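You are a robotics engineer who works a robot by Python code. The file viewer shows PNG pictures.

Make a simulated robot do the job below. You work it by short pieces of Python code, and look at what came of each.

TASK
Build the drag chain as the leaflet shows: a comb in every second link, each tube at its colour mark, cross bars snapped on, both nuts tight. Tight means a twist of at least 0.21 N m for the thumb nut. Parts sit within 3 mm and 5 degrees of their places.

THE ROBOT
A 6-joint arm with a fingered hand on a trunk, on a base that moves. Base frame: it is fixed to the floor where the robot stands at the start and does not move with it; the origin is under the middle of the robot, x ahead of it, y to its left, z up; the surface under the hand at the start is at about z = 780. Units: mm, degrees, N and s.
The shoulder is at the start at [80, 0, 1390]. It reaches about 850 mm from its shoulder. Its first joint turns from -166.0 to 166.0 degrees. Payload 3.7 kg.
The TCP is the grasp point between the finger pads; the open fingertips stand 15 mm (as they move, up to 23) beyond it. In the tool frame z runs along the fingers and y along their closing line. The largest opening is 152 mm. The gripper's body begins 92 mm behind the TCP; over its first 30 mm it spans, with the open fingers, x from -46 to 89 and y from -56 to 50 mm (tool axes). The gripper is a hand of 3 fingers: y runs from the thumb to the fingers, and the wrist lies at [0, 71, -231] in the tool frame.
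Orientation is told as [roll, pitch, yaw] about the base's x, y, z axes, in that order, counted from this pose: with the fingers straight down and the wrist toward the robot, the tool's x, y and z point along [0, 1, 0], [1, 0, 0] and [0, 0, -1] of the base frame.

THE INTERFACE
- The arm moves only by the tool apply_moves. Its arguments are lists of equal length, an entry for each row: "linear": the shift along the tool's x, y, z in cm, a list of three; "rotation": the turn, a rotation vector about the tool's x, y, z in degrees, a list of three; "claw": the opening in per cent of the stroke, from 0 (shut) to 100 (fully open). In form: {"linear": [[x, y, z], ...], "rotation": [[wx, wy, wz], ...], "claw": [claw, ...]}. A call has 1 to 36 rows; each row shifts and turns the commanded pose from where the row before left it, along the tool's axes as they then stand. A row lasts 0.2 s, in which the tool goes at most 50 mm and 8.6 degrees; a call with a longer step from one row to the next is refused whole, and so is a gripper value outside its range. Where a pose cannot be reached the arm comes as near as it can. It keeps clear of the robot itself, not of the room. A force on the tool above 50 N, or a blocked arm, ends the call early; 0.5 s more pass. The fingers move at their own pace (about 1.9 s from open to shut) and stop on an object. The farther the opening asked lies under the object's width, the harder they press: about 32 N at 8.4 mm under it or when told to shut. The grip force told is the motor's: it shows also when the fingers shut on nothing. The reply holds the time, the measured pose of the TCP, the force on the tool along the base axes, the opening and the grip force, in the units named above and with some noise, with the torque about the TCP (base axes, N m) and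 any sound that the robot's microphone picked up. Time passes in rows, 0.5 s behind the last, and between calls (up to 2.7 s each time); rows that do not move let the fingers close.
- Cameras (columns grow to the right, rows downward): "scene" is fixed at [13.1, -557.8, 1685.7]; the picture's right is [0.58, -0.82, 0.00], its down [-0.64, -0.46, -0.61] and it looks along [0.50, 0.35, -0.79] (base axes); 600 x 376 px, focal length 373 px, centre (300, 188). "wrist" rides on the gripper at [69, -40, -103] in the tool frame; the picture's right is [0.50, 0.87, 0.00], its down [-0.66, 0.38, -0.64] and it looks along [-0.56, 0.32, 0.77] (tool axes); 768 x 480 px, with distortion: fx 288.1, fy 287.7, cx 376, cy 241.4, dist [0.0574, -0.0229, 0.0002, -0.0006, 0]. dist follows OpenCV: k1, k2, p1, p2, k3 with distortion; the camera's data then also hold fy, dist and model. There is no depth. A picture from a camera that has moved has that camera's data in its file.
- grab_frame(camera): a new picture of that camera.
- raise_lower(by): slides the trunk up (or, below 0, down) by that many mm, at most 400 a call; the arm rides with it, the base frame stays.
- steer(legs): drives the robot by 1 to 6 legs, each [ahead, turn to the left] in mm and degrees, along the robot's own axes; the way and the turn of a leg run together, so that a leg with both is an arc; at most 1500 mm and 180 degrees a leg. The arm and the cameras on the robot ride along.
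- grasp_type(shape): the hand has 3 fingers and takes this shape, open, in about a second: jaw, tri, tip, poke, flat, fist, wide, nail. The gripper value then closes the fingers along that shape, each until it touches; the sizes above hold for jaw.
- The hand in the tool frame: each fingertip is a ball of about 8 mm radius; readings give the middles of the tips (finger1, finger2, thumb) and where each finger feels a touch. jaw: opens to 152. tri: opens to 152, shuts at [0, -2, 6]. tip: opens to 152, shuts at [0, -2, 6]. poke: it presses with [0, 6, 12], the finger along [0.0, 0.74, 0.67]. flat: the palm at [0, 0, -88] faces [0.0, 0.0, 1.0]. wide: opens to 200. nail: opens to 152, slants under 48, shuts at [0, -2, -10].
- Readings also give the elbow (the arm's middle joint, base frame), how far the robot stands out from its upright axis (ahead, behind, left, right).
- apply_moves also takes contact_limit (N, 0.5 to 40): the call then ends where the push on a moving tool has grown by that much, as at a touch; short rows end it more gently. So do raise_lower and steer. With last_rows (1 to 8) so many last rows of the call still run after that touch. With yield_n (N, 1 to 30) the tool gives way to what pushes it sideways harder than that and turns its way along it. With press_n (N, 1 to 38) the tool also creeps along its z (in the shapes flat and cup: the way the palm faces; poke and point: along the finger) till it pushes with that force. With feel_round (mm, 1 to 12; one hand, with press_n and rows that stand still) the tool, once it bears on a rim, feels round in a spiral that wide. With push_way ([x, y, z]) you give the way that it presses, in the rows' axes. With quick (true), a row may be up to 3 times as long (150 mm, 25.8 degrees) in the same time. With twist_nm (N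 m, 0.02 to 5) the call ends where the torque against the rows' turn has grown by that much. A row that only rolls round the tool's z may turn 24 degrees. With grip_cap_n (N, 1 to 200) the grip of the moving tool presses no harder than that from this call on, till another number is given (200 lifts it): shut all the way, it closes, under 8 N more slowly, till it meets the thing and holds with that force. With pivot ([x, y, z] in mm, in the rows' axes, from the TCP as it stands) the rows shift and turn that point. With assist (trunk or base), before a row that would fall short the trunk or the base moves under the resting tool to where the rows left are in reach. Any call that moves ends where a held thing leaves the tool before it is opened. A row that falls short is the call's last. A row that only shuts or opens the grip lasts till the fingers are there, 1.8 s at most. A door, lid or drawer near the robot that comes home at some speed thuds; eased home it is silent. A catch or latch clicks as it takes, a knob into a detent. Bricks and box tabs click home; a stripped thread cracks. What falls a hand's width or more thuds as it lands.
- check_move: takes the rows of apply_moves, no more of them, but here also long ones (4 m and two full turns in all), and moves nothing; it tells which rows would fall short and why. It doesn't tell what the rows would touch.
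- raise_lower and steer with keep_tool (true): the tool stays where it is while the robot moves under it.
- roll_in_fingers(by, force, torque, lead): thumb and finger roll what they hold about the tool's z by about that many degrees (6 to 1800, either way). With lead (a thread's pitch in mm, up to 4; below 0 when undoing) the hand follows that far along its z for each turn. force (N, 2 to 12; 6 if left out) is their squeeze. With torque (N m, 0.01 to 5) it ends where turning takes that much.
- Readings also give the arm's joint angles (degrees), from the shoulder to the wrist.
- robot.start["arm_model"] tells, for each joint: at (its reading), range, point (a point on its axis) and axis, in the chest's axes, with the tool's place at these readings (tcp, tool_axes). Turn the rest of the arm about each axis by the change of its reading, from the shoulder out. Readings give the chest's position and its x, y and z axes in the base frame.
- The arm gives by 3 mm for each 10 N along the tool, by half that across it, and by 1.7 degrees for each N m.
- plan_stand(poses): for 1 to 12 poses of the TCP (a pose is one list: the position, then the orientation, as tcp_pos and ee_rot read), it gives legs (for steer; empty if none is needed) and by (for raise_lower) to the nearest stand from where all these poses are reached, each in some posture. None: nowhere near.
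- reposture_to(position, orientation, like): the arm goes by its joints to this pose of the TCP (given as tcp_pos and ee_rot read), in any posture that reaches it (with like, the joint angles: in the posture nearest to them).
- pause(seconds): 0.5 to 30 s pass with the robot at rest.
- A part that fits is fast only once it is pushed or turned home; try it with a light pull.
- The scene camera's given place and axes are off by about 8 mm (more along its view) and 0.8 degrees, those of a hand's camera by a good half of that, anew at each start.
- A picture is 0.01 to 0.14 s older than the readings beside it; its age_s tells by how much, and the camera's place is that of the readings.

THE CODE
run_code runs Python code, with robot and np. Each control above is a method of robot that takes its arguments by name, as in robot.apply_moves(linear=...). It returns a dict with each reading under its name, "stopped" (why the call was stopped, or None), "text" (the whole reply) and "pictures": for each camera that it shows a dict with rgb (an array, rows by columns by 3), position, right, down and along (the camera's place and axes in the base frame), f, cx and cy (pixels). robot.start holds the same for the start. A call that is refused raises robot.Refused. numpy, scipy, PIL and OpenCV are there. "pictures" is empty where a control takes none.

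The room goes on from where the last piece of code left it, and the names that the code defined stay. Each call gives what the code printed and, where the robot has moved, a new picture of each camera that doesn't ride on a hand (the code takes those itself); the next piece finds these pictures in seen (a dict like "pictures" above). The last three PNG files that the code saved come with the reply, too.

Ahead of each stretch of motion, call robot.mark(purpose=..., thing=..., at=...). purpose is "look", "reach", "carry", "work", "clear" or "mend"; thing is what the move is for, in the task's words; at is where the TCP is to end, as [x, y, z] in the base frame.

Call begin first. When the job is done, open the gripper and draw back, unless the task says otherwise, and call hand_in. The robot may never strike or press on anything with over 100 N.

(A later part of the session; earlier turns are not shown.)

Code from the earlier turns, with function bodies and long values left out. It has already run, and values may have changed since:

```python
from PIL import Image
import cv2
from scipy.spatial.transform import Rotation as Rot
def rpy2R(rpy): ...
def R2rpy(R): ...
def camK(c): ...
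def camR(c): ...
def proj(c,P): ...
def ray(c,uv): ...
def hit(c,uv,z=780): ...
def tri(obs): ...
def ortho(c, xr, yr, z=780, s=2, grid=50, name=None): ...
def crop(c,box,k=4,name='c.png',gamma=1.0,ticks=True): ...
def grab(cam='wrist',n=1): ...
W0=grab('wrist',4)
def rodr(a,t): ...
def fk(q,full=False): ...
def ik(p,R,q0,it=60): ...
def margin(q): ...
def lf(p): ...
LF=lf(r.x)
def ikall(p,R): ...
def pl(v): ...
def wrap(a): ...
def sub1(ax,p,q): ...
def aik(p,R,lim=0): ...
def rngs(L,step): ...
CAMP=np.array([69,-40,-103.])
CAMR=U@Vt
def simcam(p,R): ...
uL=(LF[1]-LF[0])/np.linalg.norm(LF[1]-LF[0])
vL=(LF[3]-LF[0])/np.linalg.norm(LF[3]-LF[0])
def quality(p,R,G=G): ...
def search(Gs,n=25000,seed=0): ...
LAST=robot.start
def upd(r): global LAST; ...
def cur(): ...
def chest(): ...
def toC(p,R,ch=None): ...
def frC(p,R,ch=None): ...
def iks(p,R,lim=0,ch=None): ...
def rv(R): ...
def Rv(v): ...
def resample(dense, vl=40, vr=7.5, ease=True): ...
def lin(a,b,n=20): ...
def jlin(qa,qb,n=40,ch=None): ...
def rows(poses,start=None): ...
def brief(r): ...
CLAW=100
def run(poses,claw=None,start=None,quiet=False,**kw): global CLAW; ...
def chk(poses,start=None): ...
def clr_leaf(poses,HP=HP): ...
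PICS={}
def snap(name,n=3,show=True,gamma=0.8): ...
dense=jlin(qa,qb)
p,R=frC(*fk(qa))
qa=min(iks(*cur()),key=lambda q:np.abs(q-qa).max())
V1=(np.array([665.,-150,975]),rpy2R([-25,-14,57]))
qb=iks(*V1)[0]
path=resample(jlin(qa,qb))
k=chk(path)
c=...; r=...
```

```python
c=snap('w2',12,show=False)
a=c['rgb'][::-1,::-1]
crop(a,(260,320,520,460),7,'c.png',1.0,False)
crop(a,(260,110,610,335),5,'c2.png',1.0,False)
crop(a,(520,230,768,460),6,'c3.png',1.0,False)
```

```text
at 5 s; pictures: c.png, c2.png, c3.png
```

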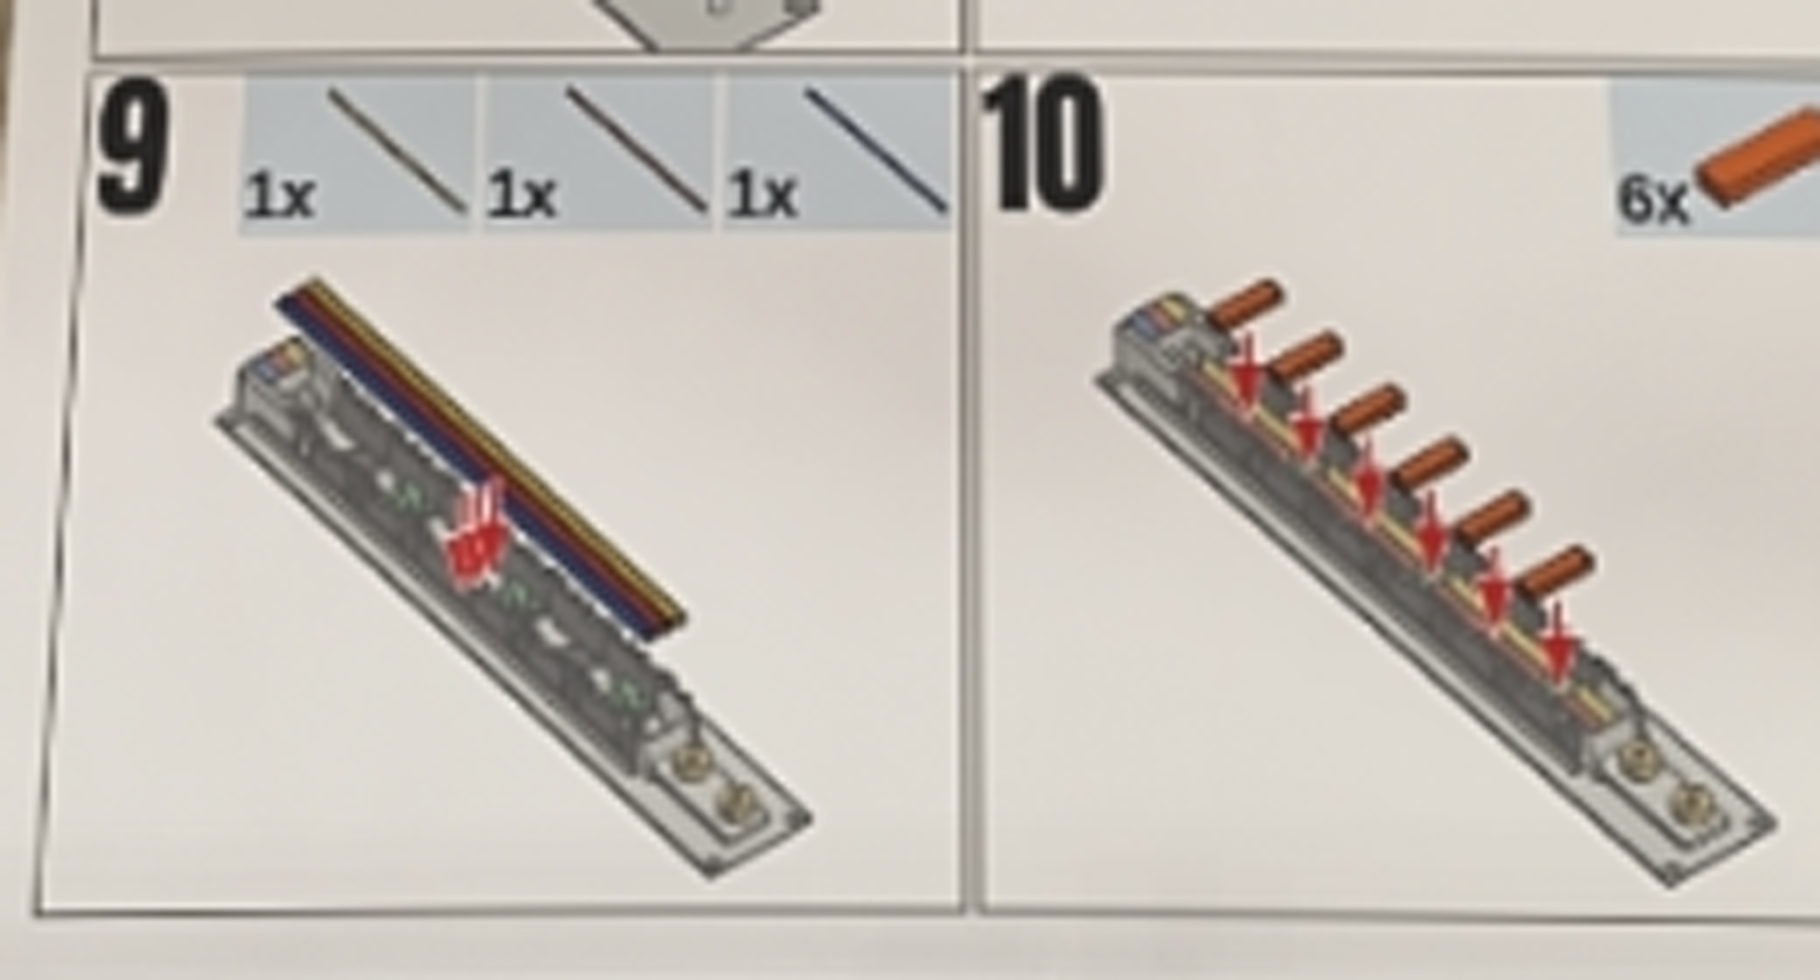

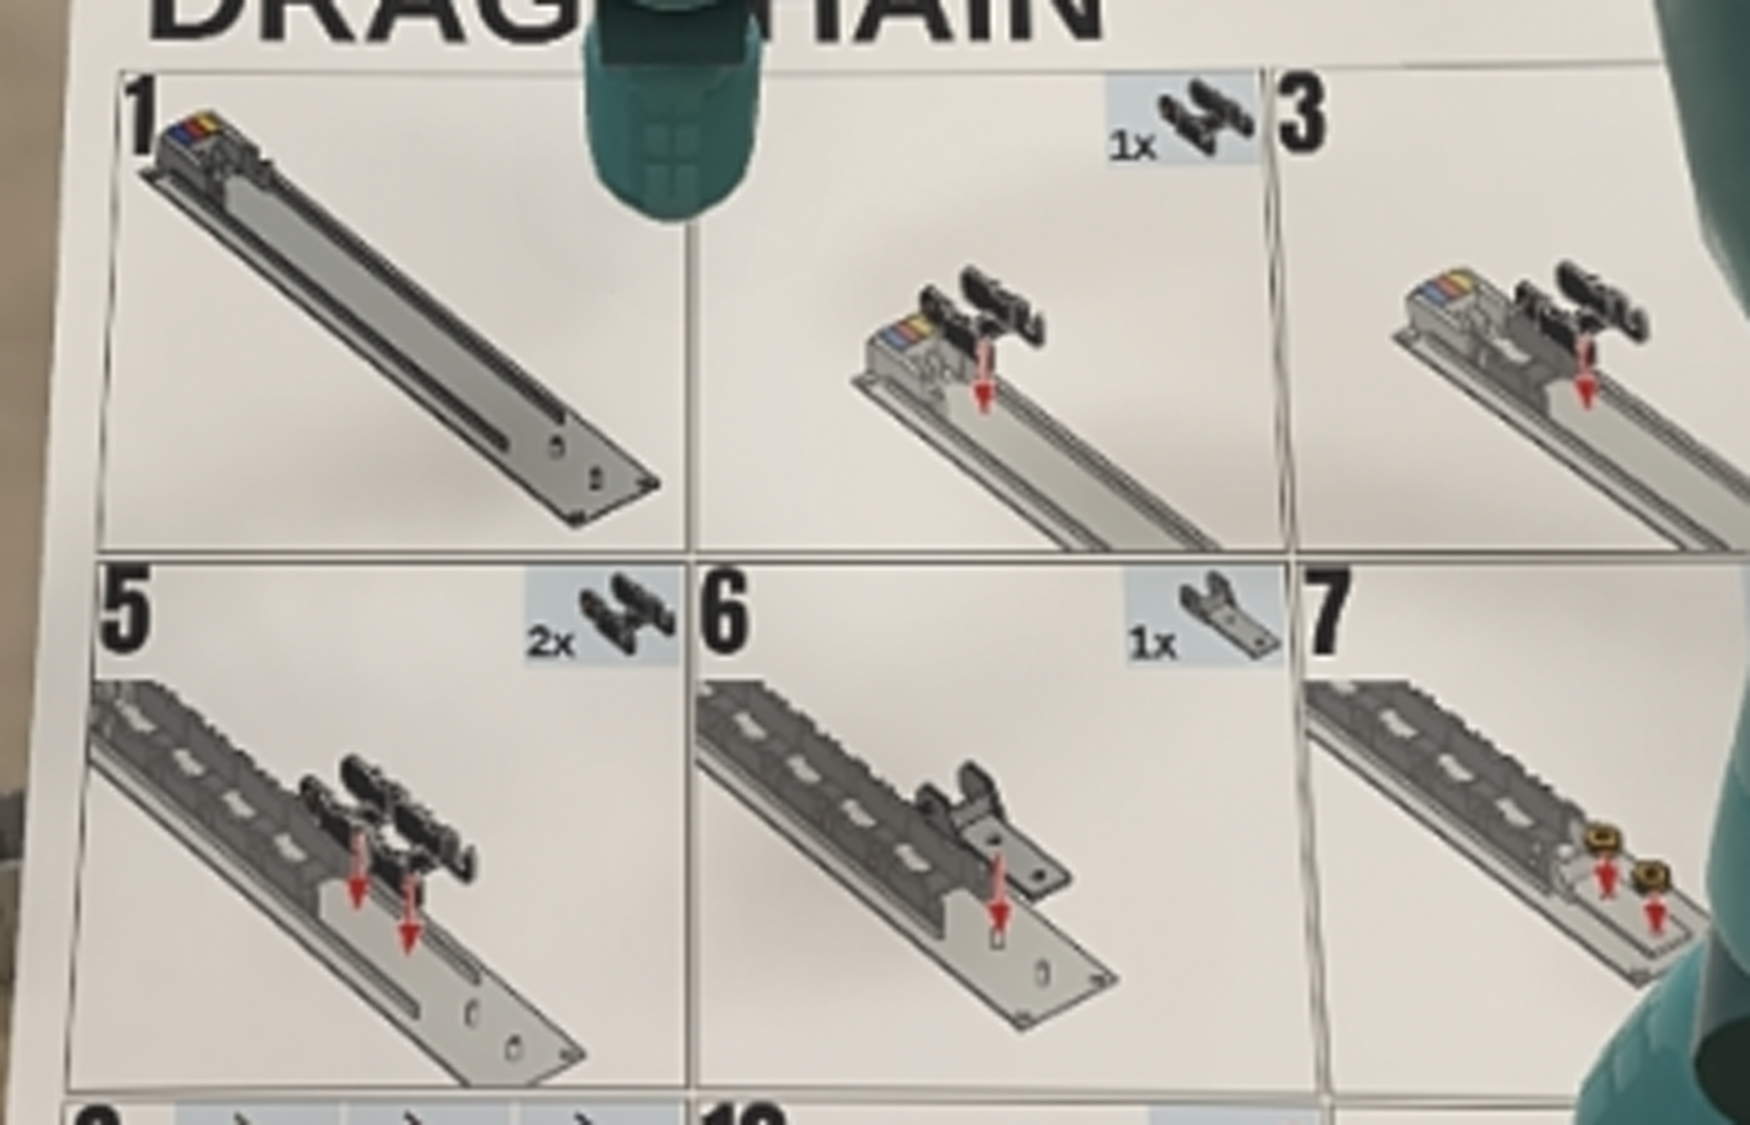

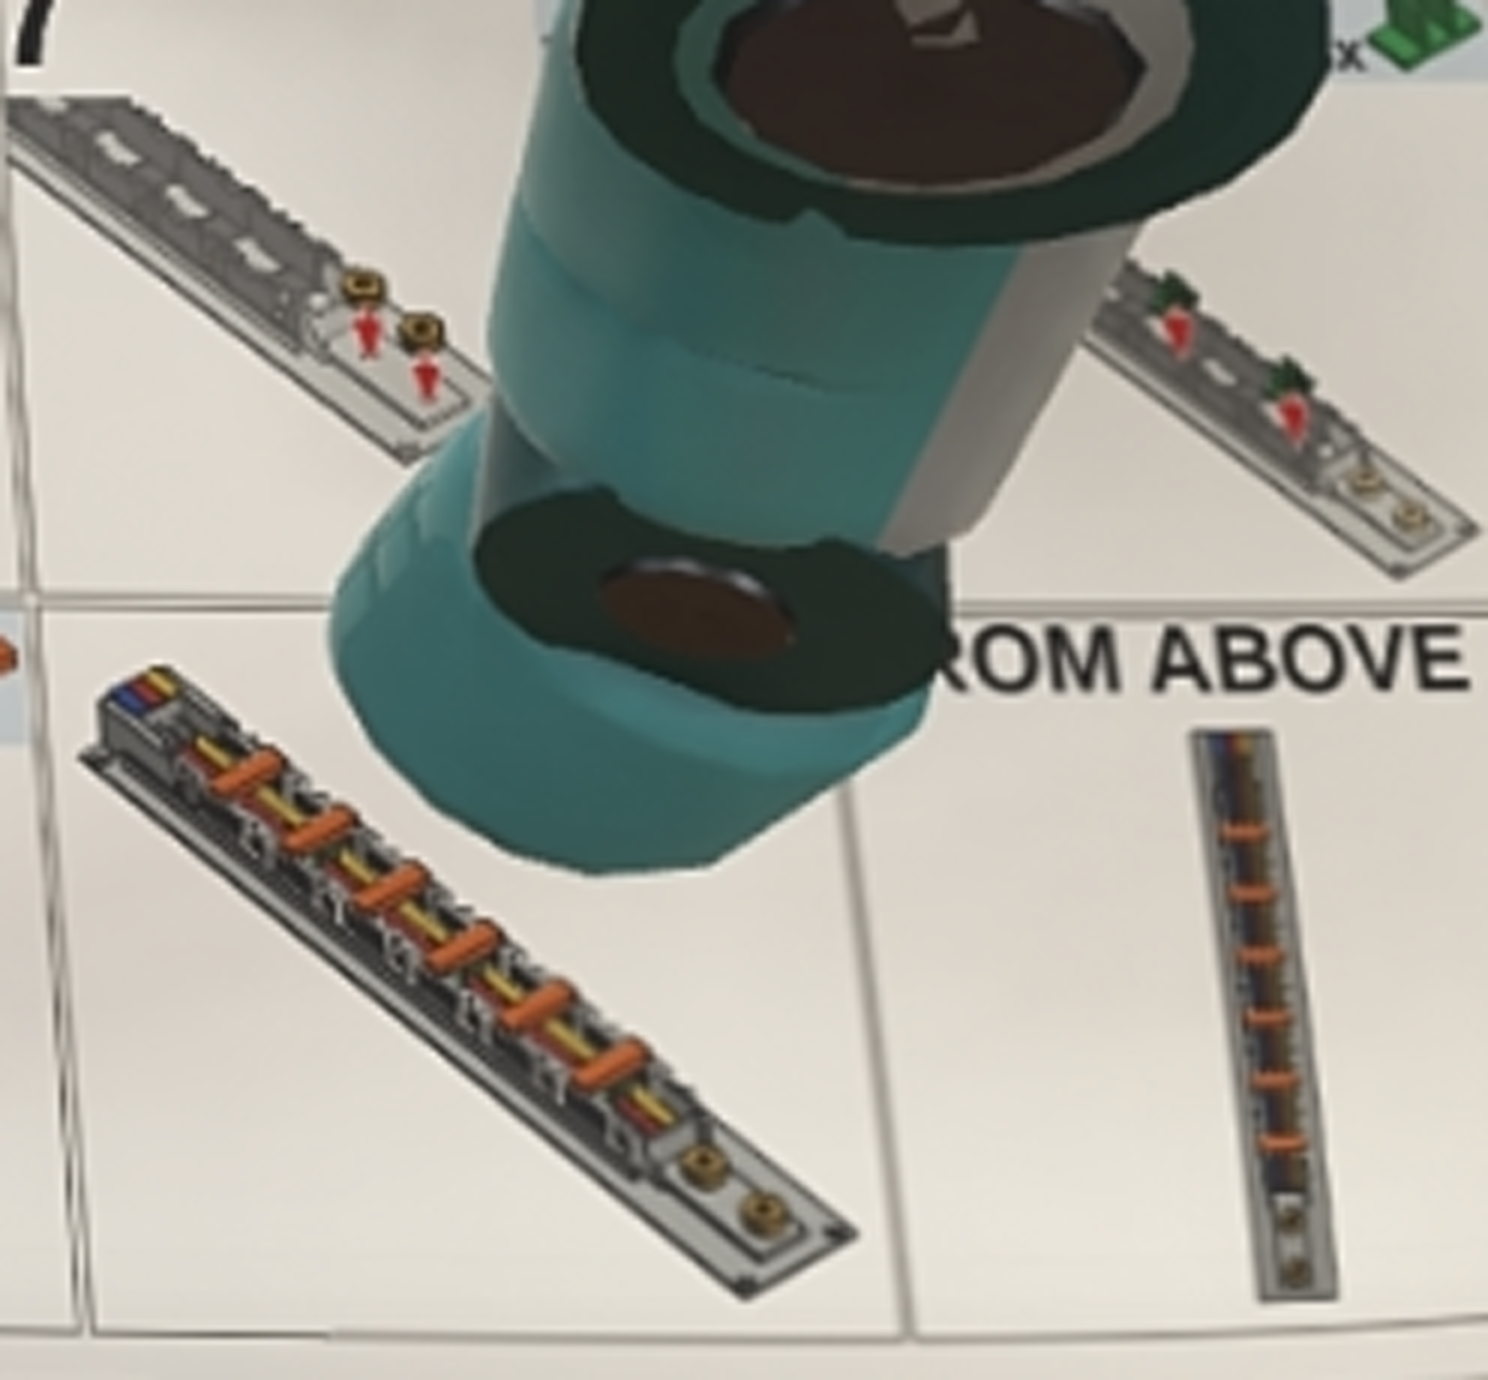

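```python
print(r['text'])
p,R=cur(); print(R.T@(PICS['w2']['position']-p))
H=(np.array([385.,-365,905]),rpy2R([0,0,82]))
M=(np.array([500.,-290,945]),rpy2R([-10,-6,72]))
path=resample(lin(cur(),M)); print(clr_leaf(path),iks(*M),iks(*H))
k=chk(path)
if 'every row is in reach' in k['text']:
    robot.mark(purpose='reach',thing='link 1',at=[385,-365,812])
    r=run(path,75); print(r['fingertips']); c=snap('w3')
```

```text
time_s: 4.7
tcp_pos: [662.9, -152.5, 976.4]
ee_rot: [-25.0, -13.9, 56.9]
force: [0.2, 0.4, 0.4]
ft_torque: [0.01, 0.0, 0.02]
opening: 151.9
grasp_force: 0.1
shape: jaw
fingertips: [[72.6, 41.8, 6.2], [-72.6, 41.5, 6.2], [0.6, -84.7, 5.8]]
joint angles: [9.2, 42.2, 0.0, 63.3, -33.6, -96.5, -61.0]
elbow: [331.5, -40.3, 1158.8]
joints allow a turn about the tool's z of: [240.0, -100.0]
trunk travel left (down, up): [-750.0, 90.0]
robot x, y, heading: [-1.4, -0.0, 0.2]
stands out: [751.0, 268.0, 304.0, 304.0]
chest position: [0.9, 0.4, 1389.0]
chest axes: [[1.0, 0.0, -0.0002], [0.0, 1.0, 0.0001], [0.0002, -0.0001, 1.0]]
[  71.03665082  -40.72224774 -101.53232382]
(64, 921) [array([  30.55290207,   30.5240356 ,    0.        ,   81.45172926,
        -31.30128465,  -94.15841192, -105.79990535])] [array([  43.21588455,   23.97301276,    0.        ,   83.28926562,
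        -31.96833566,  -82.7215082 , -128.14194589])]
check: every row is in reach
fingertips at the last pose, as now bent (base frame): [[445.0, -225.0, 931.0], [581.0, -272.0, 956.0], [475.0, -368.0, 931.0]]
time_s: 6.6 | tcp_pos: [498.4, -288.2, 945.8] | ee_rot: [-10.0, -5.9, 72.0] | force: [0.1, -0.4, -0.3] | ft_torque: [-0.02, 0.03, -0.01] | opening: 108.7 | grasp_force: 0.1 | joint angles: [30.3, 30.3, 0.0, 81.9, -31.5, -94.4, -105.9] {"joints allow a turn about the tool's z of": [40.0, -60.0]}
   err [-1.6  1.8  0.8] [-0.1   0.03 -0.  ]
[[56.4, 33.5, 6.4], [-56.5, 33.4, 6.1], [0.4, -64.5, 6.4]]
at 7 s; pictures: scene, w3.png
```

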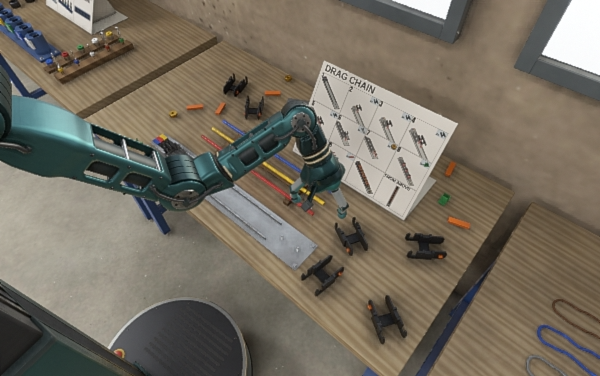

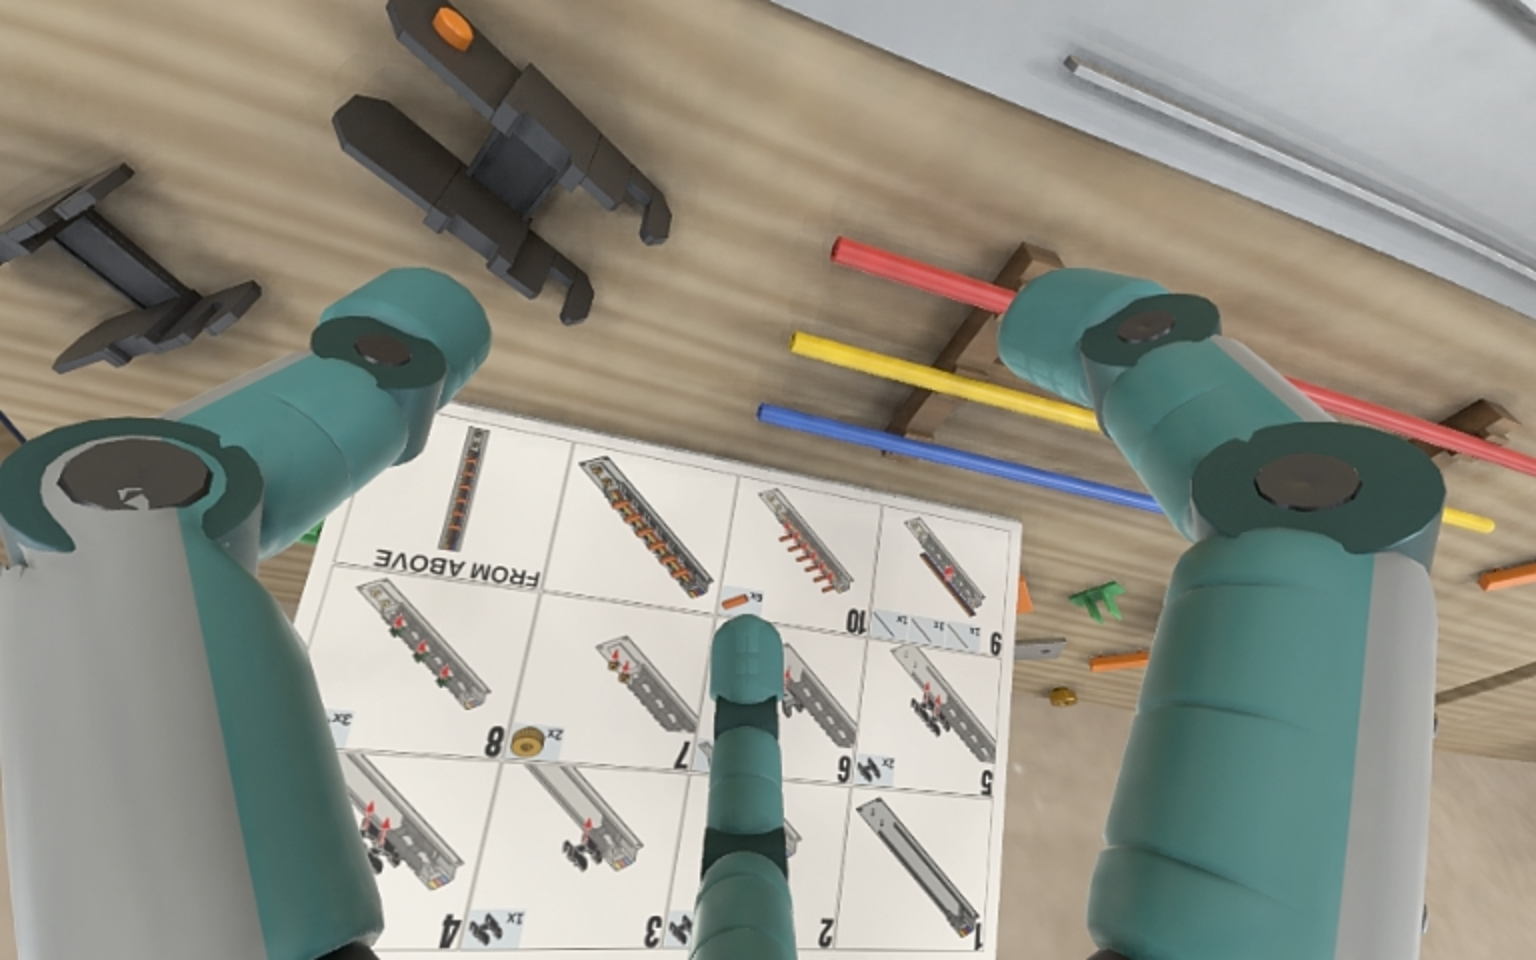

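```python
T=[];C=[];Q=[];E=[];A=[]
for i in range(6):
    r=upd(robot.pause(seconds=0.5)); c=robot.grab_frame(camera='wrist')['pictures']['wrist']
    Rc=camR(c).T@CAMR
    T.append(r['tcp_pos']);C.append(c['position']-Rc@CAMP);E.append(r['ee_rot']);A.append(R2rpy(Rc))
    Q.append(fk(np.array(r['joint angles']))[0]+[0,0,1390])
    print(r['tcp_pos'],C[-1].round(1),Q[-1].round(1),r['ee_rot'],A[-1].round(2),r['joint angles'],r['opening'],r['chest position'],r['robot x, y, heading'])
print(r['fingertips'])
c=snap('w3',8,show=False)
crop(c,(155,0,350,175),7,'c.png',0.5)
crop(c,(0,70,140,200),8,'c2.png',0.5)
crop(c,(160,280,370,450),7,'c3.png',0.9)
```

```text
[498.5, -288.1, 945.7] [ 499.  -288.4  945. ] [ 499.4 -287.8  946.4] [-10.1, -5.8, 72.1] [-9.93 -5.85 72.  ] [30.2, 30.3, 0.0, 81.9, -31.5, -94.4, -105.8] 108.7 [0.7, 0.3, 1389.0] [-1.4, -0.0, 0.2]
[498.6, -288.2, 945.8] [ 499.1 -288.4  945.1] [ 500.  -288.2  947.3] [-10.1, -5.8, 72.1] [-9.94 -5.85 71.99] [30.2, 30.4, 0.0, 81.9, -31.5, -94.4, -105.8] 108.7 [0.7, 0.3, 1389.0] [-1.4, -0.0, 0.2]
[498.6, -288.2, 945.8] [ 499.1 -288.4  945.1] [ 500.  -288.2  947.3] [-10.1, -5.8, 72.1] [-9.94 -5.85 71.99] [30.2, 30.4, 0.0, 81.9, -31.5, -94.4, -105.8] 108.7 [0.7, 0.4, 1389.0] [-1.4, -0.0, 0.2]
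[498.6, -288.1, 945.7] [ 499.1 -288.4  945.1] [ 499.4 -287.8  946.4] [-10.1, -5.8, 72.1] [-9.94 -5.85 72.  ] [30.2, 30.3, 0.0, 81.9, -31.5, -94.4, -105.8] 108.7 [0.7, 0.4, 1389.0] [-1.4, -0.0, 0.2]
[498.6, -288.1, 945.7] [ 499.1 -288.4  945.1] [ 499.4 -287.8  946.4] [-10.1, -5.8, 72.1] [-9.94 -5.85 71.99] [30.2, 30.3, 0.0, 81.9, -31.5, -94.4, -105.8] 108.7 [0.7, 0.4, 1389.0] [-1.4, -0.0, 0.2]
[498.6, -288.1, 945.8] [ 499.1 -288.4  945.1] [ 499.4 -287.8  946.4] [-10.1, -5.8, 72.1] [-9.94 -5.85 71.99] [30.2, 30.3, 0.0, 81.9, -31.5, -94.4, -105.8] 108.7 [0.7, 0.4, 1389.0] [-1.4, -0.0, 0.2]
[[56.4, 33.5, 6.4], [-56.5, 33.4, 6.1], [0.4, -64.5, 6.4]]
at 10 s; pictures: scene, c.png, c2.png, c3.png
```

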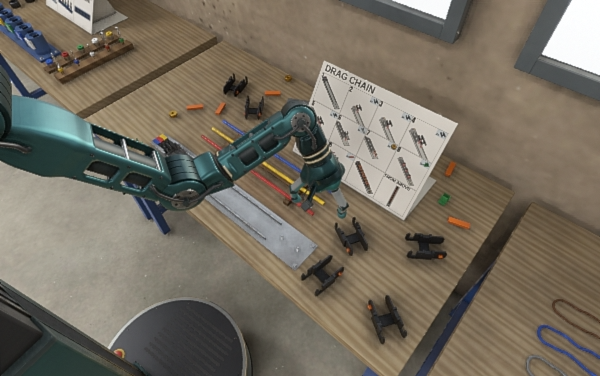

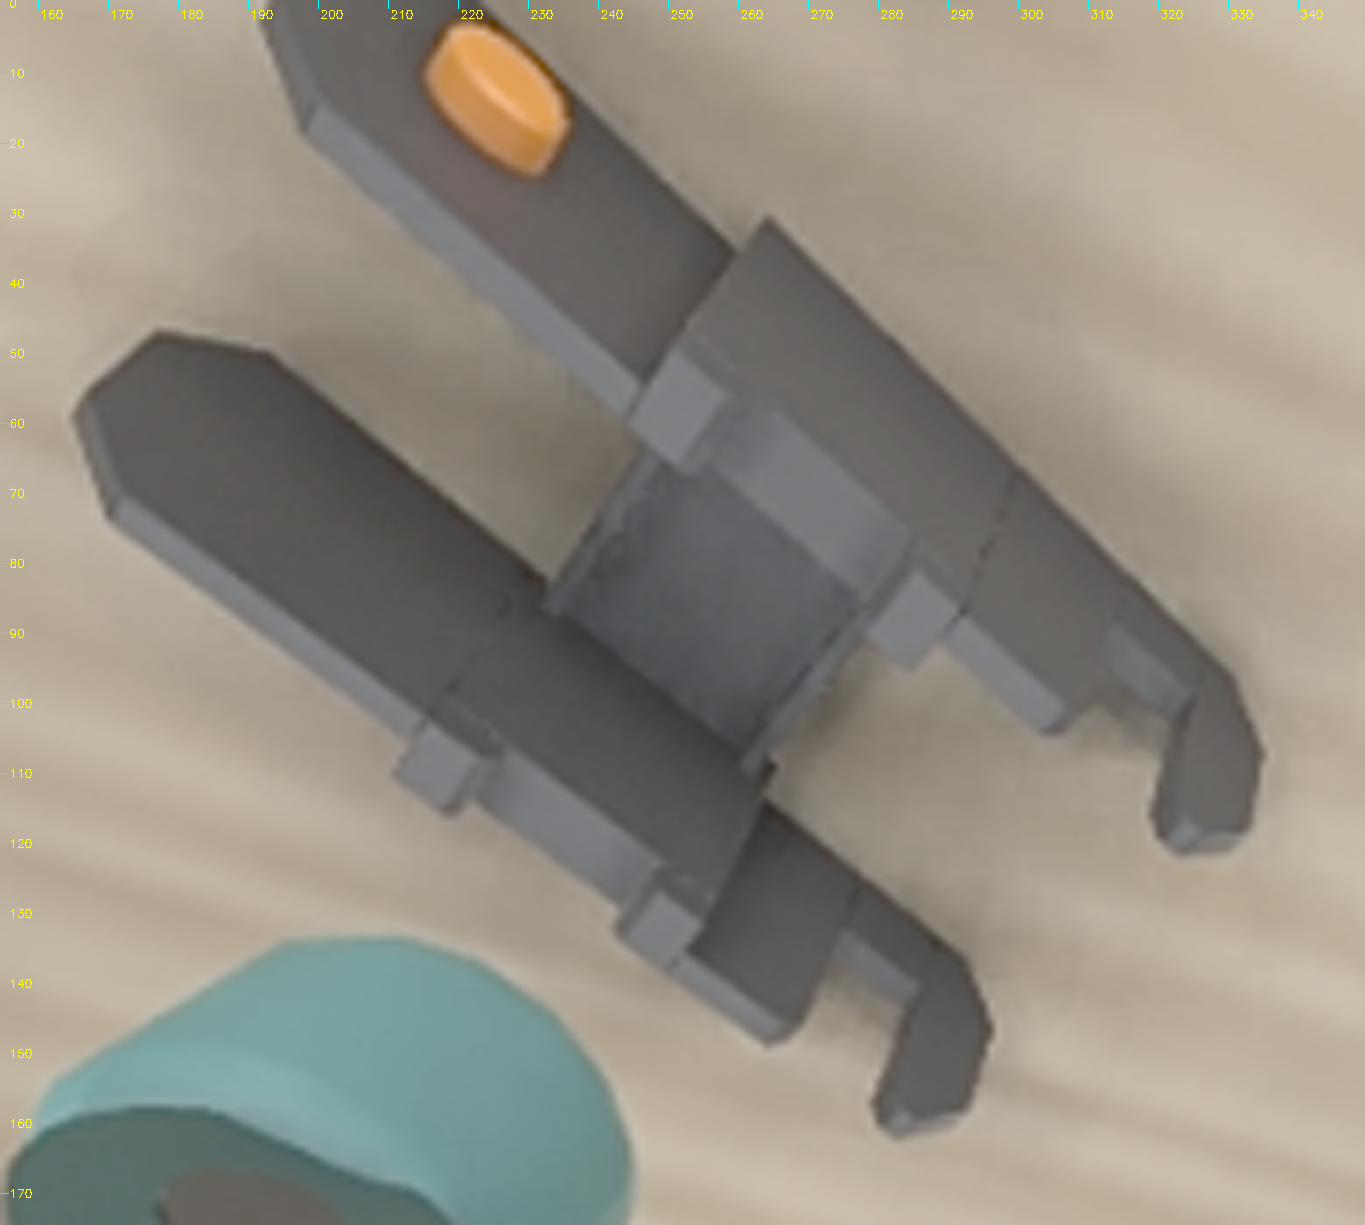

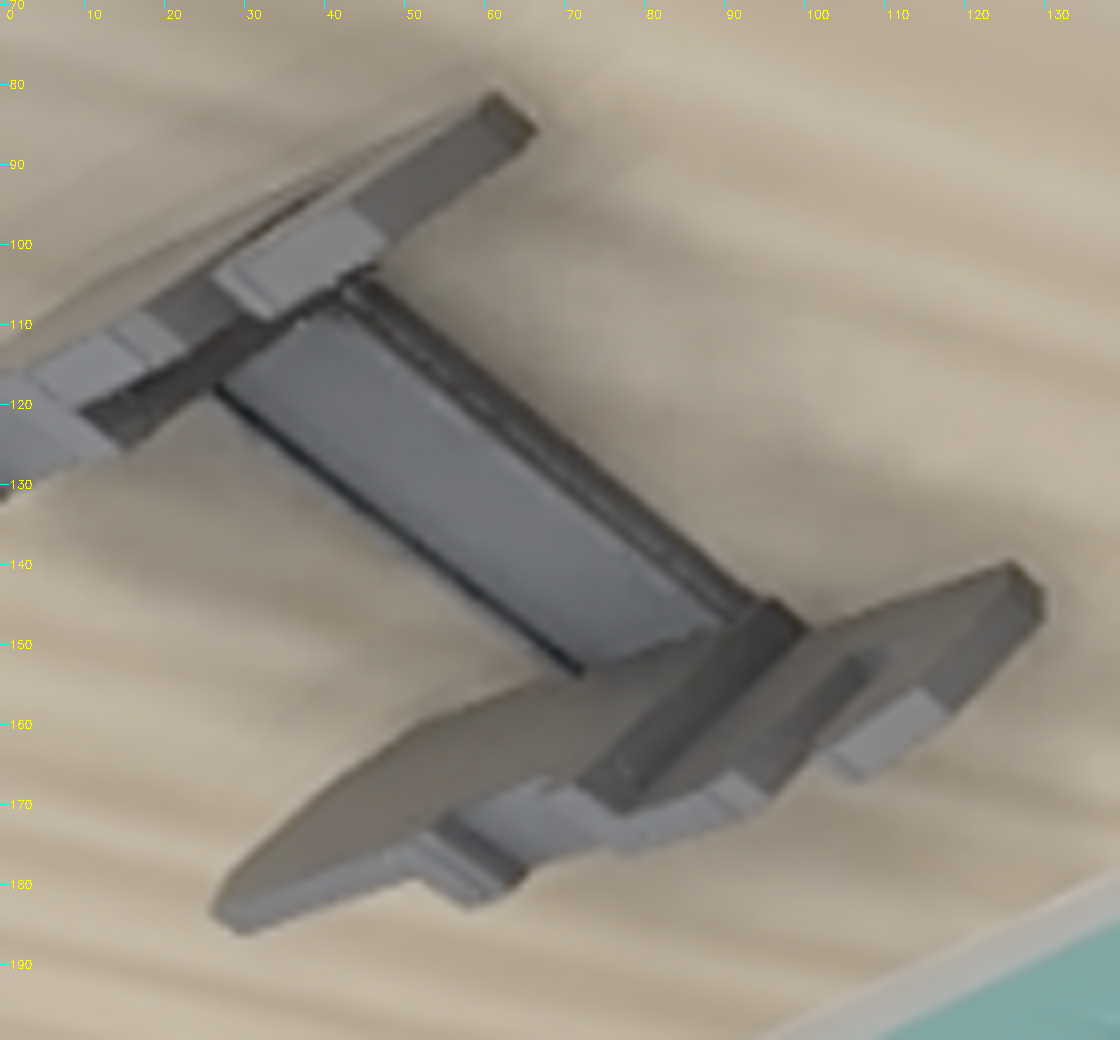

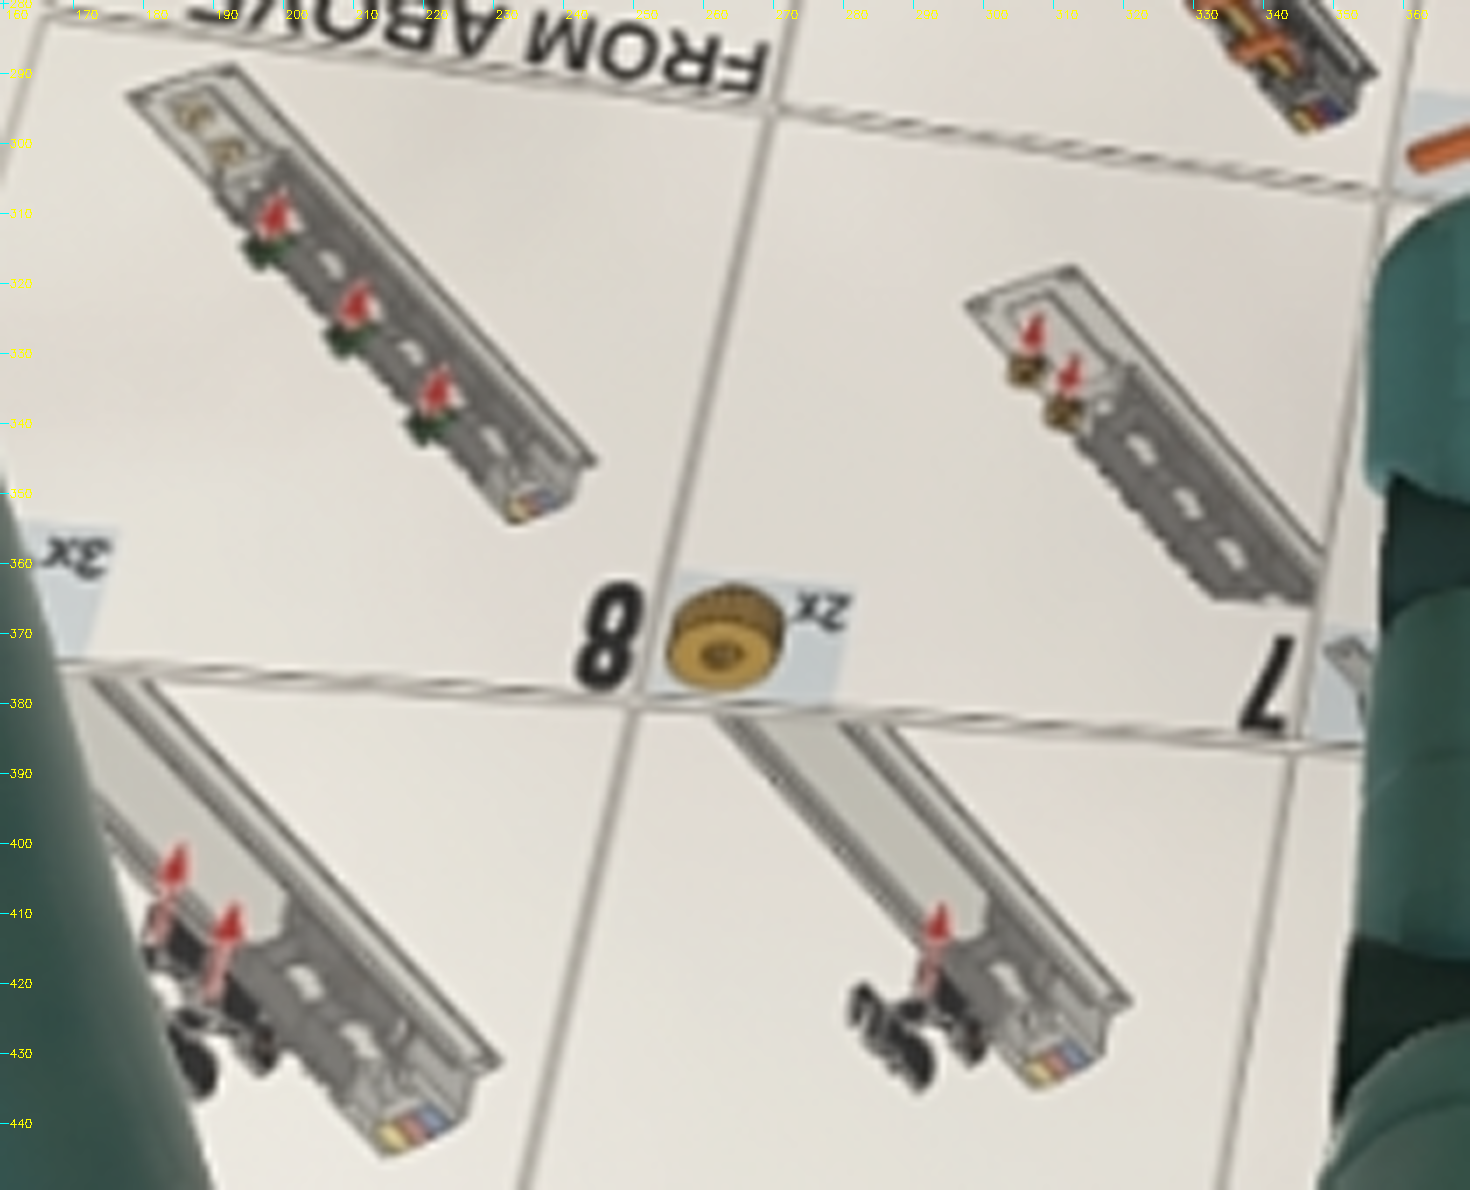

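```python
def camtcp(c):
    Rc=camR(c).T@CAMR; U,_,Vt=np.linalg.svd(Rc); Rc=U@Vt
    return c['position']-Rc@CAMP,Rc
for n in ('w0','w1','w2','w3'):
    a=camtcp(PICS[n]); b=PICS[n]['tcp']; print(n,(a[0]-b[0]).round(2),rv(a[1]@b[1].T).round(2))
print('cmd',M[0]-np.array([662.9,-152.5,976.4]),'cam',camtcp(PICS['w3'])[0]-camtcp(PICS['w2'])[0],'read',PICS['w3']['tcp'][0]-PICS['w2']['tcp'][0])
def handmask(c):
    hsv=cv2.cvtColor(c['rgb'],cv2.COLOR_RGB2HSV)
    teal=((hsv[...,0]>75)&(hsv[...,0]<100)&(hsv[...,1]>60)).astype(np.uint8)
    teal=cv2.morphologyEx(teal,cv2.MORPH_OPEN,np.ones((3,3),np.uint8))
    m=cv2.dilate(teal,np.ones((15,15),np.uint8))
    cv2.fillPoly(m,[np.array([[0,200],[90,150],[150,260],[200,480],[0,480]]),np.array([[590,200],[640,150],[735,230],[730,480],[535,480]])],1)
    return 1-m
def planewarp(c,o,u,v,W_,H_,s):
    a,b=np.meshgrid(np.arange(int(W_*s))/s,np.arange(int(H_*s))/s)
    uv=proj(c,o+a[...,None]*u+b[...,None]*v).astype(np.float32)
    g=cv2.cvtColor(c['rgb'],cv2.COLOR_RGB2GRAY)
    return cv2.remap(g,uv[...,0],uv[...,1],cv2.INTER_CUBIC),cv2.remap(handmask(c),uv[...,0],uv[...,1],cv2.INTER_NEAREST),uv
def pmatch(c1,c2,o,u,v,W_,H_,s=1.2,win=12,sr=25,th=0.85,blur=1.0,nmax=300):
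    g1,m1,uv1=planewarp(c1,o,u,v,W_,H_,s);g2,m2,uv2=planewarp(c2,o,u,v,W_,H_,s)
    g1=cv2.GaussianBlur(g1,(0,0),blur);g2=cv2.GaussianBlur(g2,(0,0),blur)
    k=np.ones((2*win+3,)*2,np.uint8); e1=cv2.erode(m1,k,borderValue=0);e2=cv2.erode(m2,k,borderValue=0)
    pts=cv2.goodFeaturesToTrack(g1,nmax,0.01,10,mask=e1&e2,blockSize=9); out=[]
    if pts is None: return out
    for x,y in pts.reshape(-1,2).astype(int):
        x0,y0=max(x-win-sr,0),max(y-win-sr,0)
        t=g1[y-win:y+win+1,x-win:x+win+1]; S_=g2[y0:y+win+sr+1,x0:x+win+sr+1]
        if t.shape!=(2*win+1,)*2 or min(S_.shape)<2*win+5: continue
        rr=cv2.matchTemplate(S_,t,cv2.TM_CCOEFF_NORMED); _,mx,_,(i,j)=cv2.minMaxLoc(rr)
        if mx<th or i<1 or j<1 or i>rr.shape[1]-2 or j>rr.shape[0]-2: continue
        Hh=np.array([[rr[j,i+1]-2*mx+rr[j,i-1],(rr[j+1,i+1]+rr[j-1,i-1]-rr[j+1,i-1]-rr[j-1,i+1])/4],[0,rr[j+1,i]-2*mx+rr[j-1,i]]]);Hh[1,0]=Hh[0,1]
        ev=np.linalg.eigvalsh(-Hh)
        if ev[0]<0.1*ev[1]: continue
        d=-np.linalg.solve(Hh,[(rr[j,i+1]-rr[j,i-1])/2,(rr[j+1,i]-rr[j-1,i])/2])
        X,Y=x0+i+win+d[0],y0+j+win+d[1]
        if not e2[int(Y),int(X)]: continue
        out.append((proj(c1,o+x/s*u+y/s*v),proj(c2,o+X/s*u+Y/s*v)))
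    return out
o=LF[0]+np.array([5,-22,0])
MT=[]
for a,b in (('w2','w3'),('w1','w2'),('w1','w3'),('w0','w1'),('w0','w3')):
    m=pmatch(PICS[a],PICS[b],o,uL,vL,425,305,s=1.0,blur=1.3); print(a,b,len(m)); MT+=[(a,b,x,y) for x,y in m]
ims=[planewarp(PICS[n],o-uL*20-vL*20,uL,vL,465,345,1.5)[0] for n in ('w0','w1','w2','w3')]
Image.fromarray(np.vstack([np.hstack(ims[:2]),np.hstack(ims[2:])])).save('c.png')
```

```text
w0 [ 0.22  1.92 -2.15] [-0. -0. -0.]
w1 [-0.27  0.13  0.55] [-0.05 -0.08 -0.12]
w2 [-1.08  0.44 -2.18] [ 0.08 -0.07 -0.08]
w3 [ 0.47 -0.28 -0.69] [ 0.1   0.13 -0.09]
cmd [-162.9 -137.5  -31.4] cam [-162.75175024 -136.31826054  -29.11508766] read [-164.3 -135.6  -30.6]
w2 w3 57
w1 w2 43
w1 w3 9
w0 w1 22
w0 w3 5
at 10 s; pictures: c.png
```

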